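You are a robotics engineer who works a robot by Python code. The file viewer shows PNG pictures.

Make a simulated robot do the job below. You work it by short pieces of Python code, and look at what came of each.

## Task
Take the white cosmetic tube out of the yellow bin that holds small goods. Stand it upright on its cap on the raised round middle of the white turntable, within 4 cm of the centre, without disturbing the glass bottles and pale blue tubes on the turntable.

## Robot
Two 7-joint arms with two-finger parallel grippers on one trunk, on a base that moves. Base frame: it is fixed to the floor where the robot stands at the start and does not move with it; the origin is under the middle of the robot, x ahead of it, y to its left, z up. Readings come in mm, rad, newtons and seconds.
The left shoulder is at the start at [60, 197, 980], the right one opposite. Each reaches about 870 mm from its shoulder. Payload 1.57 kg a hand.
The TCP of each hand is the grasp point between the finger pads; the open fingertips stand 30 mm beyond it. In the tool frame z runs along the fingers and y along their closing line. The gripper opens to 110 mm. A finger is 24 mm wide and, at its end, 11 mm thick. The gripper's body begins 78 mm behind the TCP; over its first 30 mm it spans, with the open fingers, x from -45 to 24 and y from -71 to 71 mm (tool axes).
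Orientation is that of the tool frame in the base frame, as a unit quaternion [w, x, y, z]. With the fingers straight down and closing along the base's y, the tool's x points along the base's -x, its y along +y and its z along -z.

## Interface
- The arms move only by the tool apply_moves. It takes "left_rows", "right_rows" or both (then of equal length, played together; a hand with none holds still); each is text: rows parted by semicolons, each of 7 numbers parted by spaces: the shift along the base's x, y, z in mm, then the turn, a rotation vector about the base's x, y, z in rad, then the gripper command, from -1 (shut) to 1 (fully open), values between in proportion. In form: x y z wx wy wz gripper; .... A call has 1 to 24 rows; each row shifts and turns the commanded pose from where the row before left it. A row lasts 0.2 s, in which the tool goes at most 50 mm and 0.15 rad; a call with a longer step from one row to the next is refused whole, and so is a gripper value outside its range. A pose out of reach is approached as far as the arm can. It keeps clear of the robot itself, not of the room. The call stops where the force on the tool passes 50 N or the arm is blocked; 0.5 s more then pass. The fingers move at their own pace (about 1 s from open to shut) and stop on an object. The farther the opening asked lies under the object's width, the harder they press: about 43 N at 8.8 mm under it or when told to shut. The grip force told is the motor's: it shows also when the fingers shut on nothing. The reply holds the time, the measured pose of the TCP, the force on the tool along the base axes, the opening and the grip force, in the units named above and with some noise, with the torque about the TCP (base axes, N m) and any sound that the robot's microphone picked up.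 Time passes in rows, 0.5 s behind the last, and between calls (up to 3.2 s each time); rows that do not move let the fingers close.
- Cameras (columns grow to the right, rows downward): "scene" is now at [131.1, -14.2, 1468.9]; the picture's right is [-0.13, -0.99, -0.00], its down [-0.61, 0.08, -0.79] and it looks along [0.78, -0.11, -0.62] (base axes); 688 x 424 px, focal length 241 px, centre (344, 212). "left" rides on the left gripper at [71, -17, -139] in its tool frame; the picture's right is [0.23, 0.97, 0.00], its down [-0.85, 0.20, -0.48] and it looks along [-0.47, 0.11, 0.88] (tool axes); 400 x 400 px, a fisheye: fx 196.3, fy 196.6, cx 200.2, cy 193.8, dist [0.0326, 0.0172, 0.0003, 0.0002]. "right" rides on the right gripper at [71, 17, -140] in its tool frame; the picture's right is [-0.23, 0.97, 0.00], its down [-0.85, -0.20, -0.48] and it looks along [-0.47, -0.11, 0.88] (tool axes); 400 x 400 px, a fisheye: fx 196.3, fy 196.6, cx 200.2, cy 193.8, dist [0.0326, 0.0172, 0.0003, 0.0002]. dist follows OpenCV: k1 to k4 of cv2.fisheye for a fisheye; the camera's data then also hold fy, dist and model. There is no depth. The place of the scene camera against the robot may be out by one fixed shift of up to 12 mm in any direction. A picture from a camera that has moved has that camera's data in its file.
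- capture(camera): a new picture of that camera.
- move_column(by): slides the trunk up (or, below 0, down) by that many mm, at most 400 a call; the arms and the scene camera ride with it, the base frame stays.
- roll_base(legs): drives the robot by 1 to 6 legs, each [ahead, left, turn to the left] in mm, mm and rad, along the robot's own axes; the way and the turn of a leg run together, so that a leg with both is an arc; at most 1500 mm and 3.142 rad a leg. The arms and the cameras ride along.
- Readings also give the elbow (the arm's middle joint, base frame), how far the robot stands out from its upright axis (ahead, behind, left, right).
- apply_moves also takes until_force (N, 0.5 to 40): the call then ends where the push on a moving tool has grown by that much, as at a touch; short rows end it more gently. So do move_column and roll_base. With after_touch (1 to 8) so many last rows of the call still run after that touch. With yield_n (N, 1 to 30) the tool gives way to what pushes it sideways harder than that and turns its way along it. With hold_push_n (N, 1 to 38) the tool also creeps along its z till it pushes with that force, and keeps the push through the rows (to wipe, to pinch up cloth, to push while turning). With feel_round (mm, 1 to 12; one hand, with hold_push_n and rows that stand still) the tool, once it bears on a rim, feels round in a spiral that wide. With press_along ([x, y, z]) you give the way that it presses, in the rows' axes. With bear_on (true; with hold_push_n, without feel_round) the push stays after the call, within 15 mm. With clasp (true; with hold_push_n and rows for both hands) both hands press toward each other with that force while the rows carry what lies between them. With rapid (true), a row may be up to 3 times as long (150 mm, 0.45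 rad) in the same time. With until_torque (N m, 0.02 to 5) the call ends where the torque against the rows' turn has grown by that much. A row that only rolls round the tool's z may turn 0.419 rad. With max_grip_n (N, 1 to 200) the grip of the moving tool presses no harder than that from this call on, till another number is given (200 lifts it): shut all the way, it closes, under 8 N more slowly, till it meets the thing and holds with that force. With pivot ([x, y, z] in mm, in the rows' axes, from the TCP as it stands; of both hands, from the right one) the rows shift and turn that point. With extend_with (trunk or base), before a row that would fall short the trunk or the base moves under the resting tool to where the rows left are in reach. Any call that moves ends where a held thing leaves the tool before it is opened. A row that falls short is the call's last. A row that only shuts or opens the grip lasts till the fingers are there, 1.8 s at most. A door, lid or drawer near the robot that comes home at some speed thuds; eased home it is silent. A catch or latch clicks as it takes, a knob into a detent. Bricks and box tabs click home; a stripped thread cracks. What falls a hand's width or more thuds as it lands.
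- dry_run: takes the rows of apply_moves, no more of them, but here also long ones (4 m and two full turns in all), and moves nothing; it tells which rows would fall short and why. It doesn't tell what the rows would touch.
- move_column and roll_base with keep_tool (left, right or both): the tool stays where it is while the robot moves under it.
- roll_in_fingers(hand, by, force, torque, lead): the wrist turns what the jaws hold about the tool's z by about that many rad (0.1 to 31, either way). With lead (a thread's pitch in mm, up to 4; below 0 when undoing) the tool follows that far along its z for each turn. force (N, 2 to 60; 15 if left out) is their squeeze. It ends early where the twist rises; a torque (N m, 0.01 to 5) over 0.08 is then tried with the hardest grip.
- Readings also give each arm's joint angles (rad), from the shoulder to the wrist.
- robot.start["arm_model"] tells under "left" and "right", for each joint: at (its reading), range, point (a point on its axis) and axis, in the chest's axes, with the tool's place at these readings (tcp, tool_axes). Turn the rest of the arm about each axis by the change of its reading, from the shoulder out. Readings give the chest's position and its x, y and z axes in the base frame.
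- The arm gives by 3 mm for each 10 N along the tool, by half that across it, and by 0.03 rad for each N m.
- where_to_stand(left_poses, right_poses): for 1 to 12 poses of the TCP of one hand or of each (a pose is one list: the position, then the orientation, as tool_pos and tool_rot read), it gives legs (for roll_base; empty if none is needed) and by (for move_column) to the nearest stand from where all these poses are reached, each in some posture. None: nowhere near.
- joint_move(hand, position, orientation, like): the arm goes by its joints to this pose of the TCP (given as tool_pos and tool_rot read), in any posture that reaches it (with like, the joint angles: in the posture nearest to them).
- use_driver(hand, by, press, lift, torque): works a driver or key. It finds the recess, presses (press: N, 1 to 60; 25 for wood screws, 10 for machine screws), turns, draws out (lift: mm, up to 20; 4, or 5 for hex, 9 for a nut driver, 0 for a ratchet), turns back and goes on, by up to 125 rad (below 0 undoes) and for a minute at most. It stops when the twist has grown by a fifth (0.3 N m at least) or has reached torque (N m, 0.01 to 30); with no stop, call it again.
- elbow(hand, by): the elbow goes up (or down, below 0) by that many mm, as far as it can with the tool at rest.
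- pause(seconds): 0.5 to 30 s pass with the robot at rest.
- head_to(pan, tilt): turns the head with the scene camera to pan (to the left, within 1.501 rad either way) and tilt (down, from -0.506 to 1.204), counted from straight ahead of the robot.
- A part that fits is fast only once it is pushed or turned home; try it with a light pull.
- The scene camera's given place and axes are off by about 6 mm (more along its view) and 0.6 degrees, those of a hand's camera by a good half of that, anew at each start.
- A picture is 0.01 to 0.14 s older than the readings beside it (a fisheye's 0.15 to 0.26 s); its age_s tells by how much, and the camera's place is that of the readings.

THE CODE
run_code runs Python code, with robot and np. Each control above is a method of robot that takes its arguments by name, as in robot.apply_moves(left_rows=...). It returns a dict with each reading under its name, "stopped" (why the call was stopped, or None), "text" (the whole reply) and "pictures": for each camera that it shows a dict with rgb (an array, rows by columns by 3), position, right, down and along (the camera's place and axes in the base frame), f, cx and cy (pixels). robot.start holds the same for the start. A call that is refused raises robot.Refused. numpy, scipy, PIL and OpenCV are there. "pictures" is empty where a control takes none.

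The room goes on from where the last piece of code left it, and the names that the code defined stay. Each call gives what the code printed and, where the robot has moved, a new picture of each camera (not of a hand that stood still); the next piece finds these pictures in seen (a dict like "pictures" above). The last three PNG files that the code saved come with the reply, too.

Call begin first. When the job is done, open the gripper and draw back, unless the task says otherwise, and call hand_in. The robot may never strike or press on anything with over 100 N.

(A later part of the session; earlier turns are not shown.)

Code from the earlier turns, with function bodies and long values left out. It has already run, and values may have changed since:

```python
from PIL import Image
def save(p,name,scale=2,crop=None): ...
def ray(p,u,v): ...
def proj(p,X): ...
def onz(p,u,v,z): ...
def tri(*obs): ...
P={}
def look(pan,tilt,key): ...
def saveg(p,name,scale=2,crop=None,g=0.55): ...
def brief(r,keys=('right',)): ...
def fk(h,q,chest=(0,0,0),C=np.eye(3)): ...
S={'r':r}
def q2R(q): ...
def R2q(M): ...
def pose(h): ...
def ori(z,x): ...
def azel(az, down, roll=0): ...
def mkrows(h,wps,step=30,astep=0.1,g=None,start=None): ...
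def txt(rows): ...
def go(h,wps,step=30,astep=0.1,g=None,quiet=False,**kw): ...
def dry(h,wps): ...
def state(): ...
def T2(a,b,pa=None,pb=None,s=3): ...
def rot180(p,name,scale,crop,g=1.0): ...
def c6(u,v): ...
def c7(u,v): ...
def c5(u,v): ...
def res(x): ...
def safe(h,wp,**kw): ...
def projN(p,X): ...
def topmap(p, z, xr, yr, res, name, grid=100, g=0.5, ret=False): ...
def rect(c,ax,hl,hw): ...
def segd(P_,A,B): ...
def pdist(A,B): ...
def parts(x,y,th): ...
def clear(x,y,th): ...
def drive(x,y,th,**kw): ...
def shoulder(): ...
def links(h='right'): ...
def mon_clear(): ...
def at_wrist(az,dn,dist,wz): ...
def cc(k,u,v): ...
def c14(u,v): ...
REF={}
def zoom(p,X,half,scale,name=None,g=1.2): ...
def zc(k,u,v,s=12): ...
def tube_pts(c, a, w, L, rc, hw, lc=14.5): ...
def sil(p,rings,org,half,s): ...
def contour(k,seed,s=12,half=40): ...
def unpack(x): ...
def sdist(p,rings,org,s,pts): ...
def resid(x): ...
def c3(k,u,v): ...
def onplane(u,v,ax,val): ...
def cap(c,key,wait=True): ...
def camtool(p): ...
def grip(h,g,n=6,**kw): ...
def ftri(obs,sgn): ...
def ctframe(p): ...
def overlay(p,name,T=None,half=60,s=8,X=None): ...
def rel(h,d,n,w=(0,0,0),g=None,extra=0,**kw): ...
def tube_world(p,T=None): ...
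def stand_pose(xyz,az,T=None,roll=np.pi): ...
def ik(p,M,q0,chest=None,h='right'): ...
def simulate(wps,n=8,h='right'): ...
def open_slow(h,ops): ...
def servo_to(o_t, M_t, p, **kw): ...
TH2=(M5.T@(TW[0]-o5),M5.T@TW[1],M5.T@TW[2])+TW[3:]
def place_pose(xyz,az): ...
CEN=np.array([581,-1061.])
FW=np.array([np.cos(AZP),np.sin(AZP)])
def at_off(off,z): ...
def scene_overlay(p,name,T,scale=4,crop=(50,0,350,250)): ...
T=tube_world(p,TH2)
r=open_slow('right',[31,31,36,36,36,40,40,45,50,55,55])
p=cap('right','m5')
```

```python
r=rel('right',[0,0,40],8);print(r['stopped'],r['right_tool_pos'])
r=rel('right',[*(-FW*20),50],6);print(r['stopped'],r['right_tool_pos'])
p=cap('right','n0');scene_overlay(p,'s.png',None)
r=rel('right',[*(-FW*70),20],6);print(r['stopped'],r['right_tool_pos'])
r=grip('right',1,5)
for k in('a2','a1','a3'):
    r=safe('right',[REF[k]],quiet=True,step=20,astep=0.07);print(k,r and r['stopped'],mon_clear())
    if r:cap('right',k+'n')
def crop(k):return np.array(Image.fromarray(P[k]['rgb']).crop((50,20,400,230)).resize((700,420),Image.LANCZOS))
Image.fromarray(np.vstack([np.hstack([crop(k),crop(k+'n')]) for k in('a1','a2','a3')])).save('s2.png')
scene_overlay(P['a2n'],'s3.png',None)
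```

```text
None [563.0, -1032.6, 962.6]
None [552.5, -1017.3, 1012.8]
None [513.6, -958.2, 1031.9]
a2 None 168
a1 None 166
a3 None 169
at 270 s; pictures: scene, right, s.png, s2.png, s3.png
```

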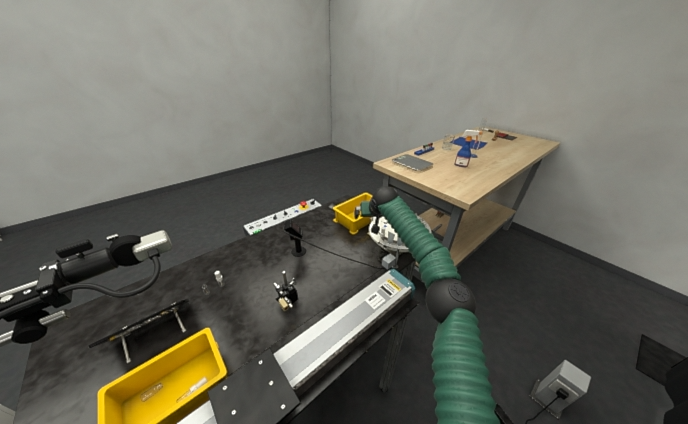

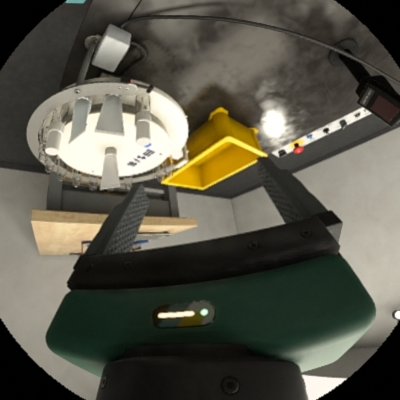

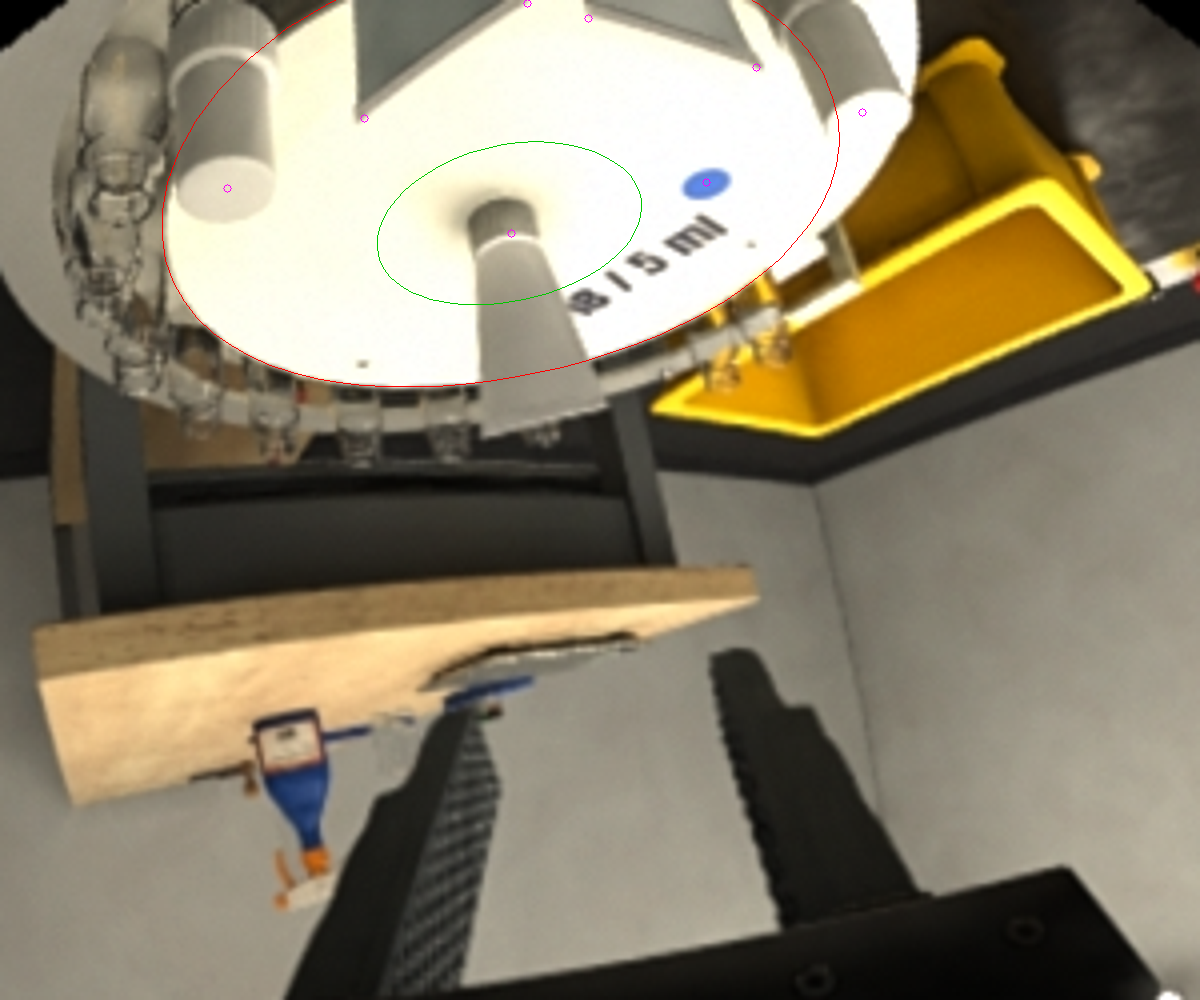

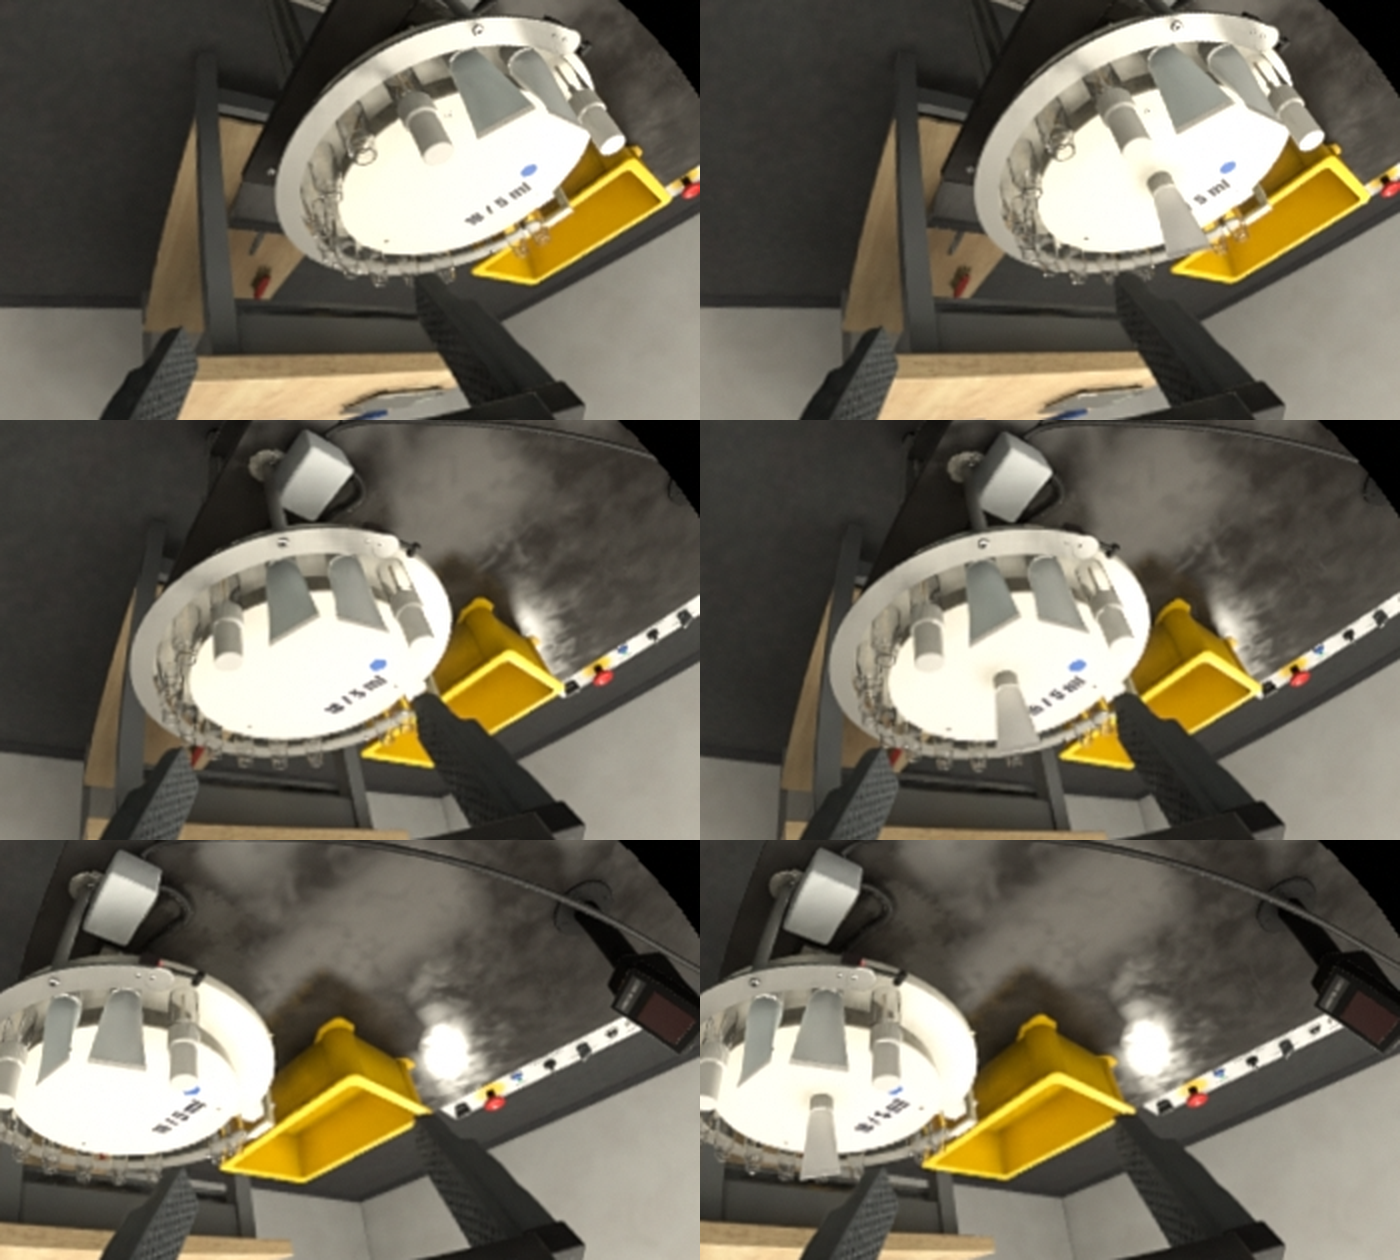

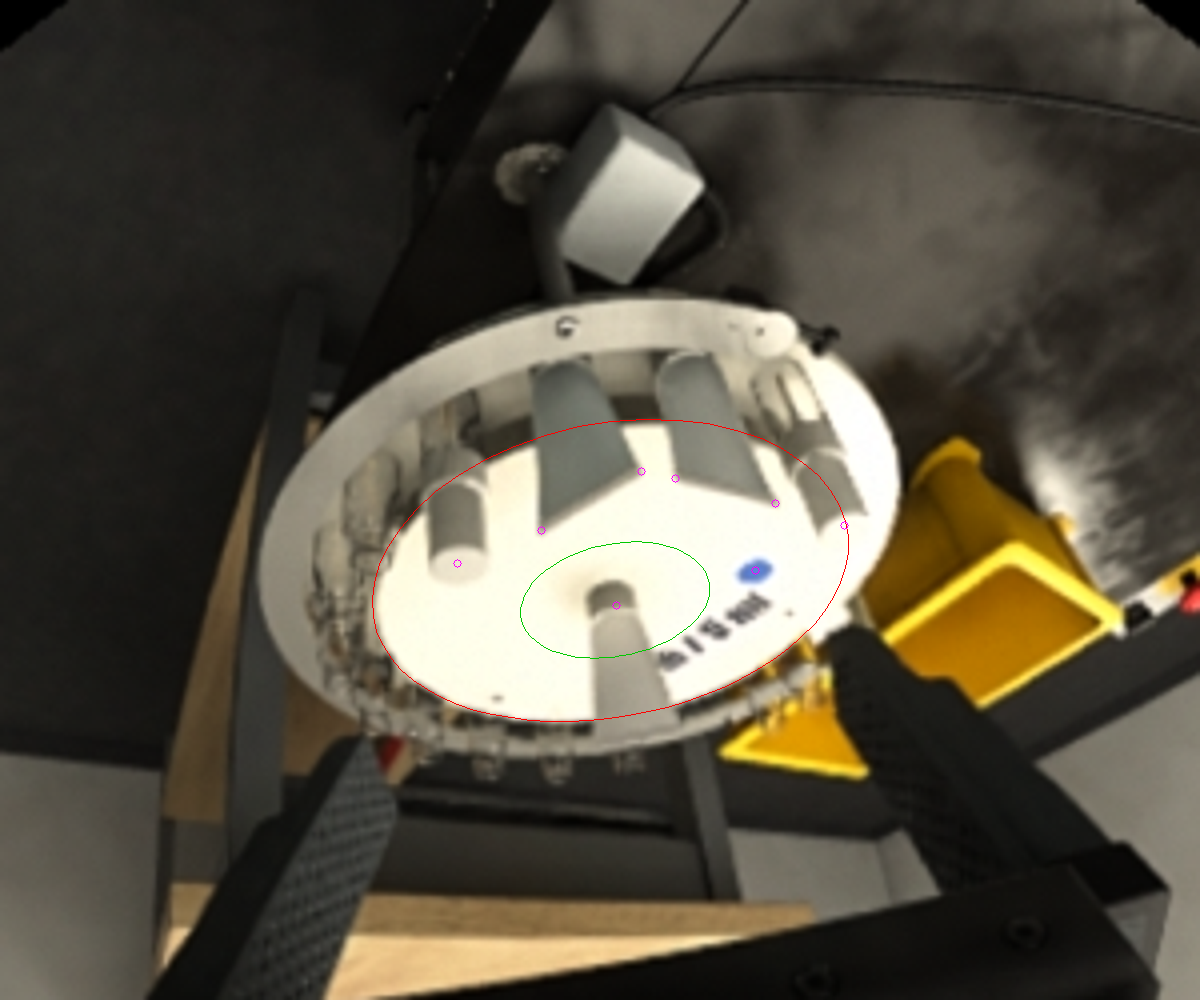

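```python
for k,(u,v) in {'n0':(500,199),'a2n':(610,581)}.items():
    p=P[k];X=onz(p,50+u/4-.5,v/4-.5,853.5);d=X[:2]-p['position'][:2];c=X[:2]+9.8*d/np.linalg.norm(d);print(k,'cap centre',c.round(1),'offset',np.linalg.norm(c-CEN).round(1))
r=safe('right',[at_wrist(-0.5,0.8,530,1200)],step=20,astep=0.07);print(mon_clear())
robot.head_to(pan=-0.3,tilt=0.7);robot.pause(seconds=2)
ps=cap('scene','end');save(ps,'s.png',2)
zoom(cap('right','endr'),(575,-1052,880),45,10,'s2.png',g=1.2)
```

```text
n0 cap centre [  576.3 -1054.8] offset 7.8
a2n cap centre [  576.6 -1054.9] offset 7.5
stopped None clock 273.1
right [702.6, -680.7, 1025.2] [0.365, 0.227, 0.898, -0.093] F [-0.5, 0.3, 0.8] T [0.01, -0.01, 0.02] open 109.9 0.1 
  q [0.747, 1.311, 1.747, 1.175, -1.838, 1.192, 0.637] elb [251.1, -597.2, 1117.0]
base [106.1, -138.7, -0.359] chest [104.2, -140.4, 1028.9] out [791.0, 326.0, 578.0, 439.0]
166
at 277 s; pictures: scene, right, s.png, s2.png
```

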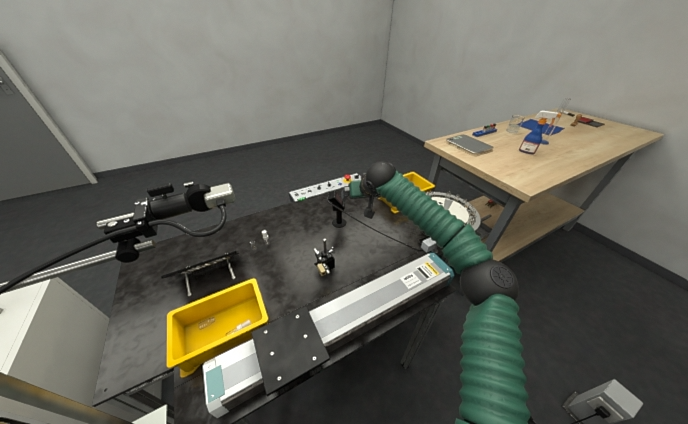

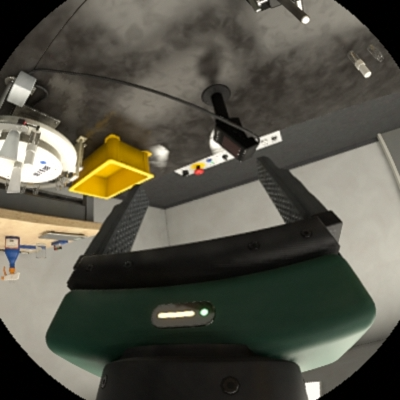

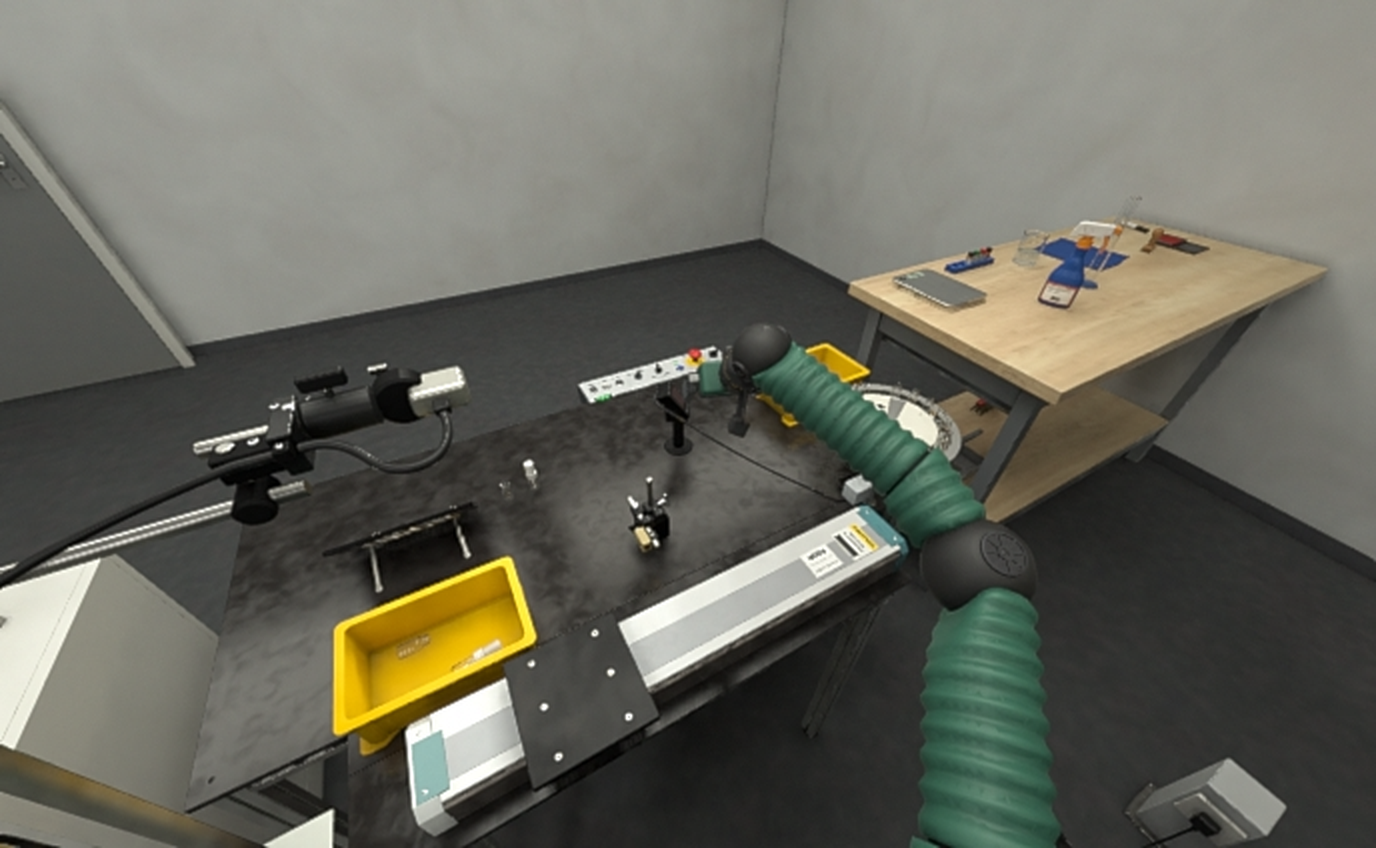

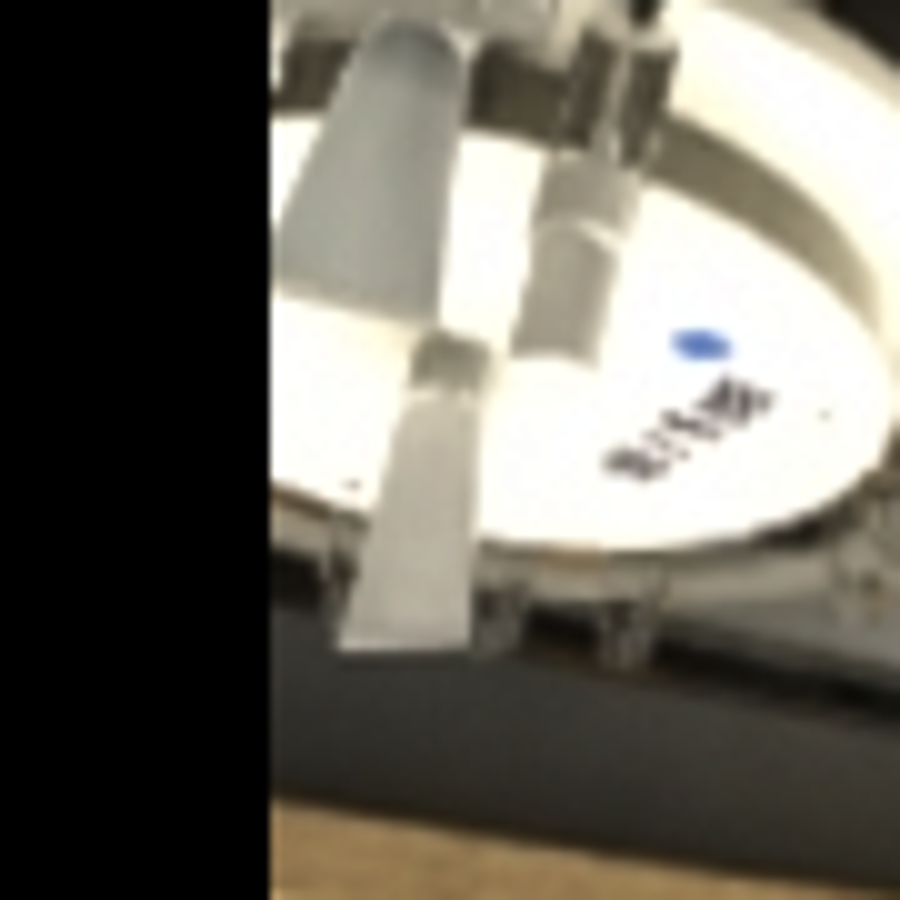

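Request:
hand_in()

```text
Handed in.
```

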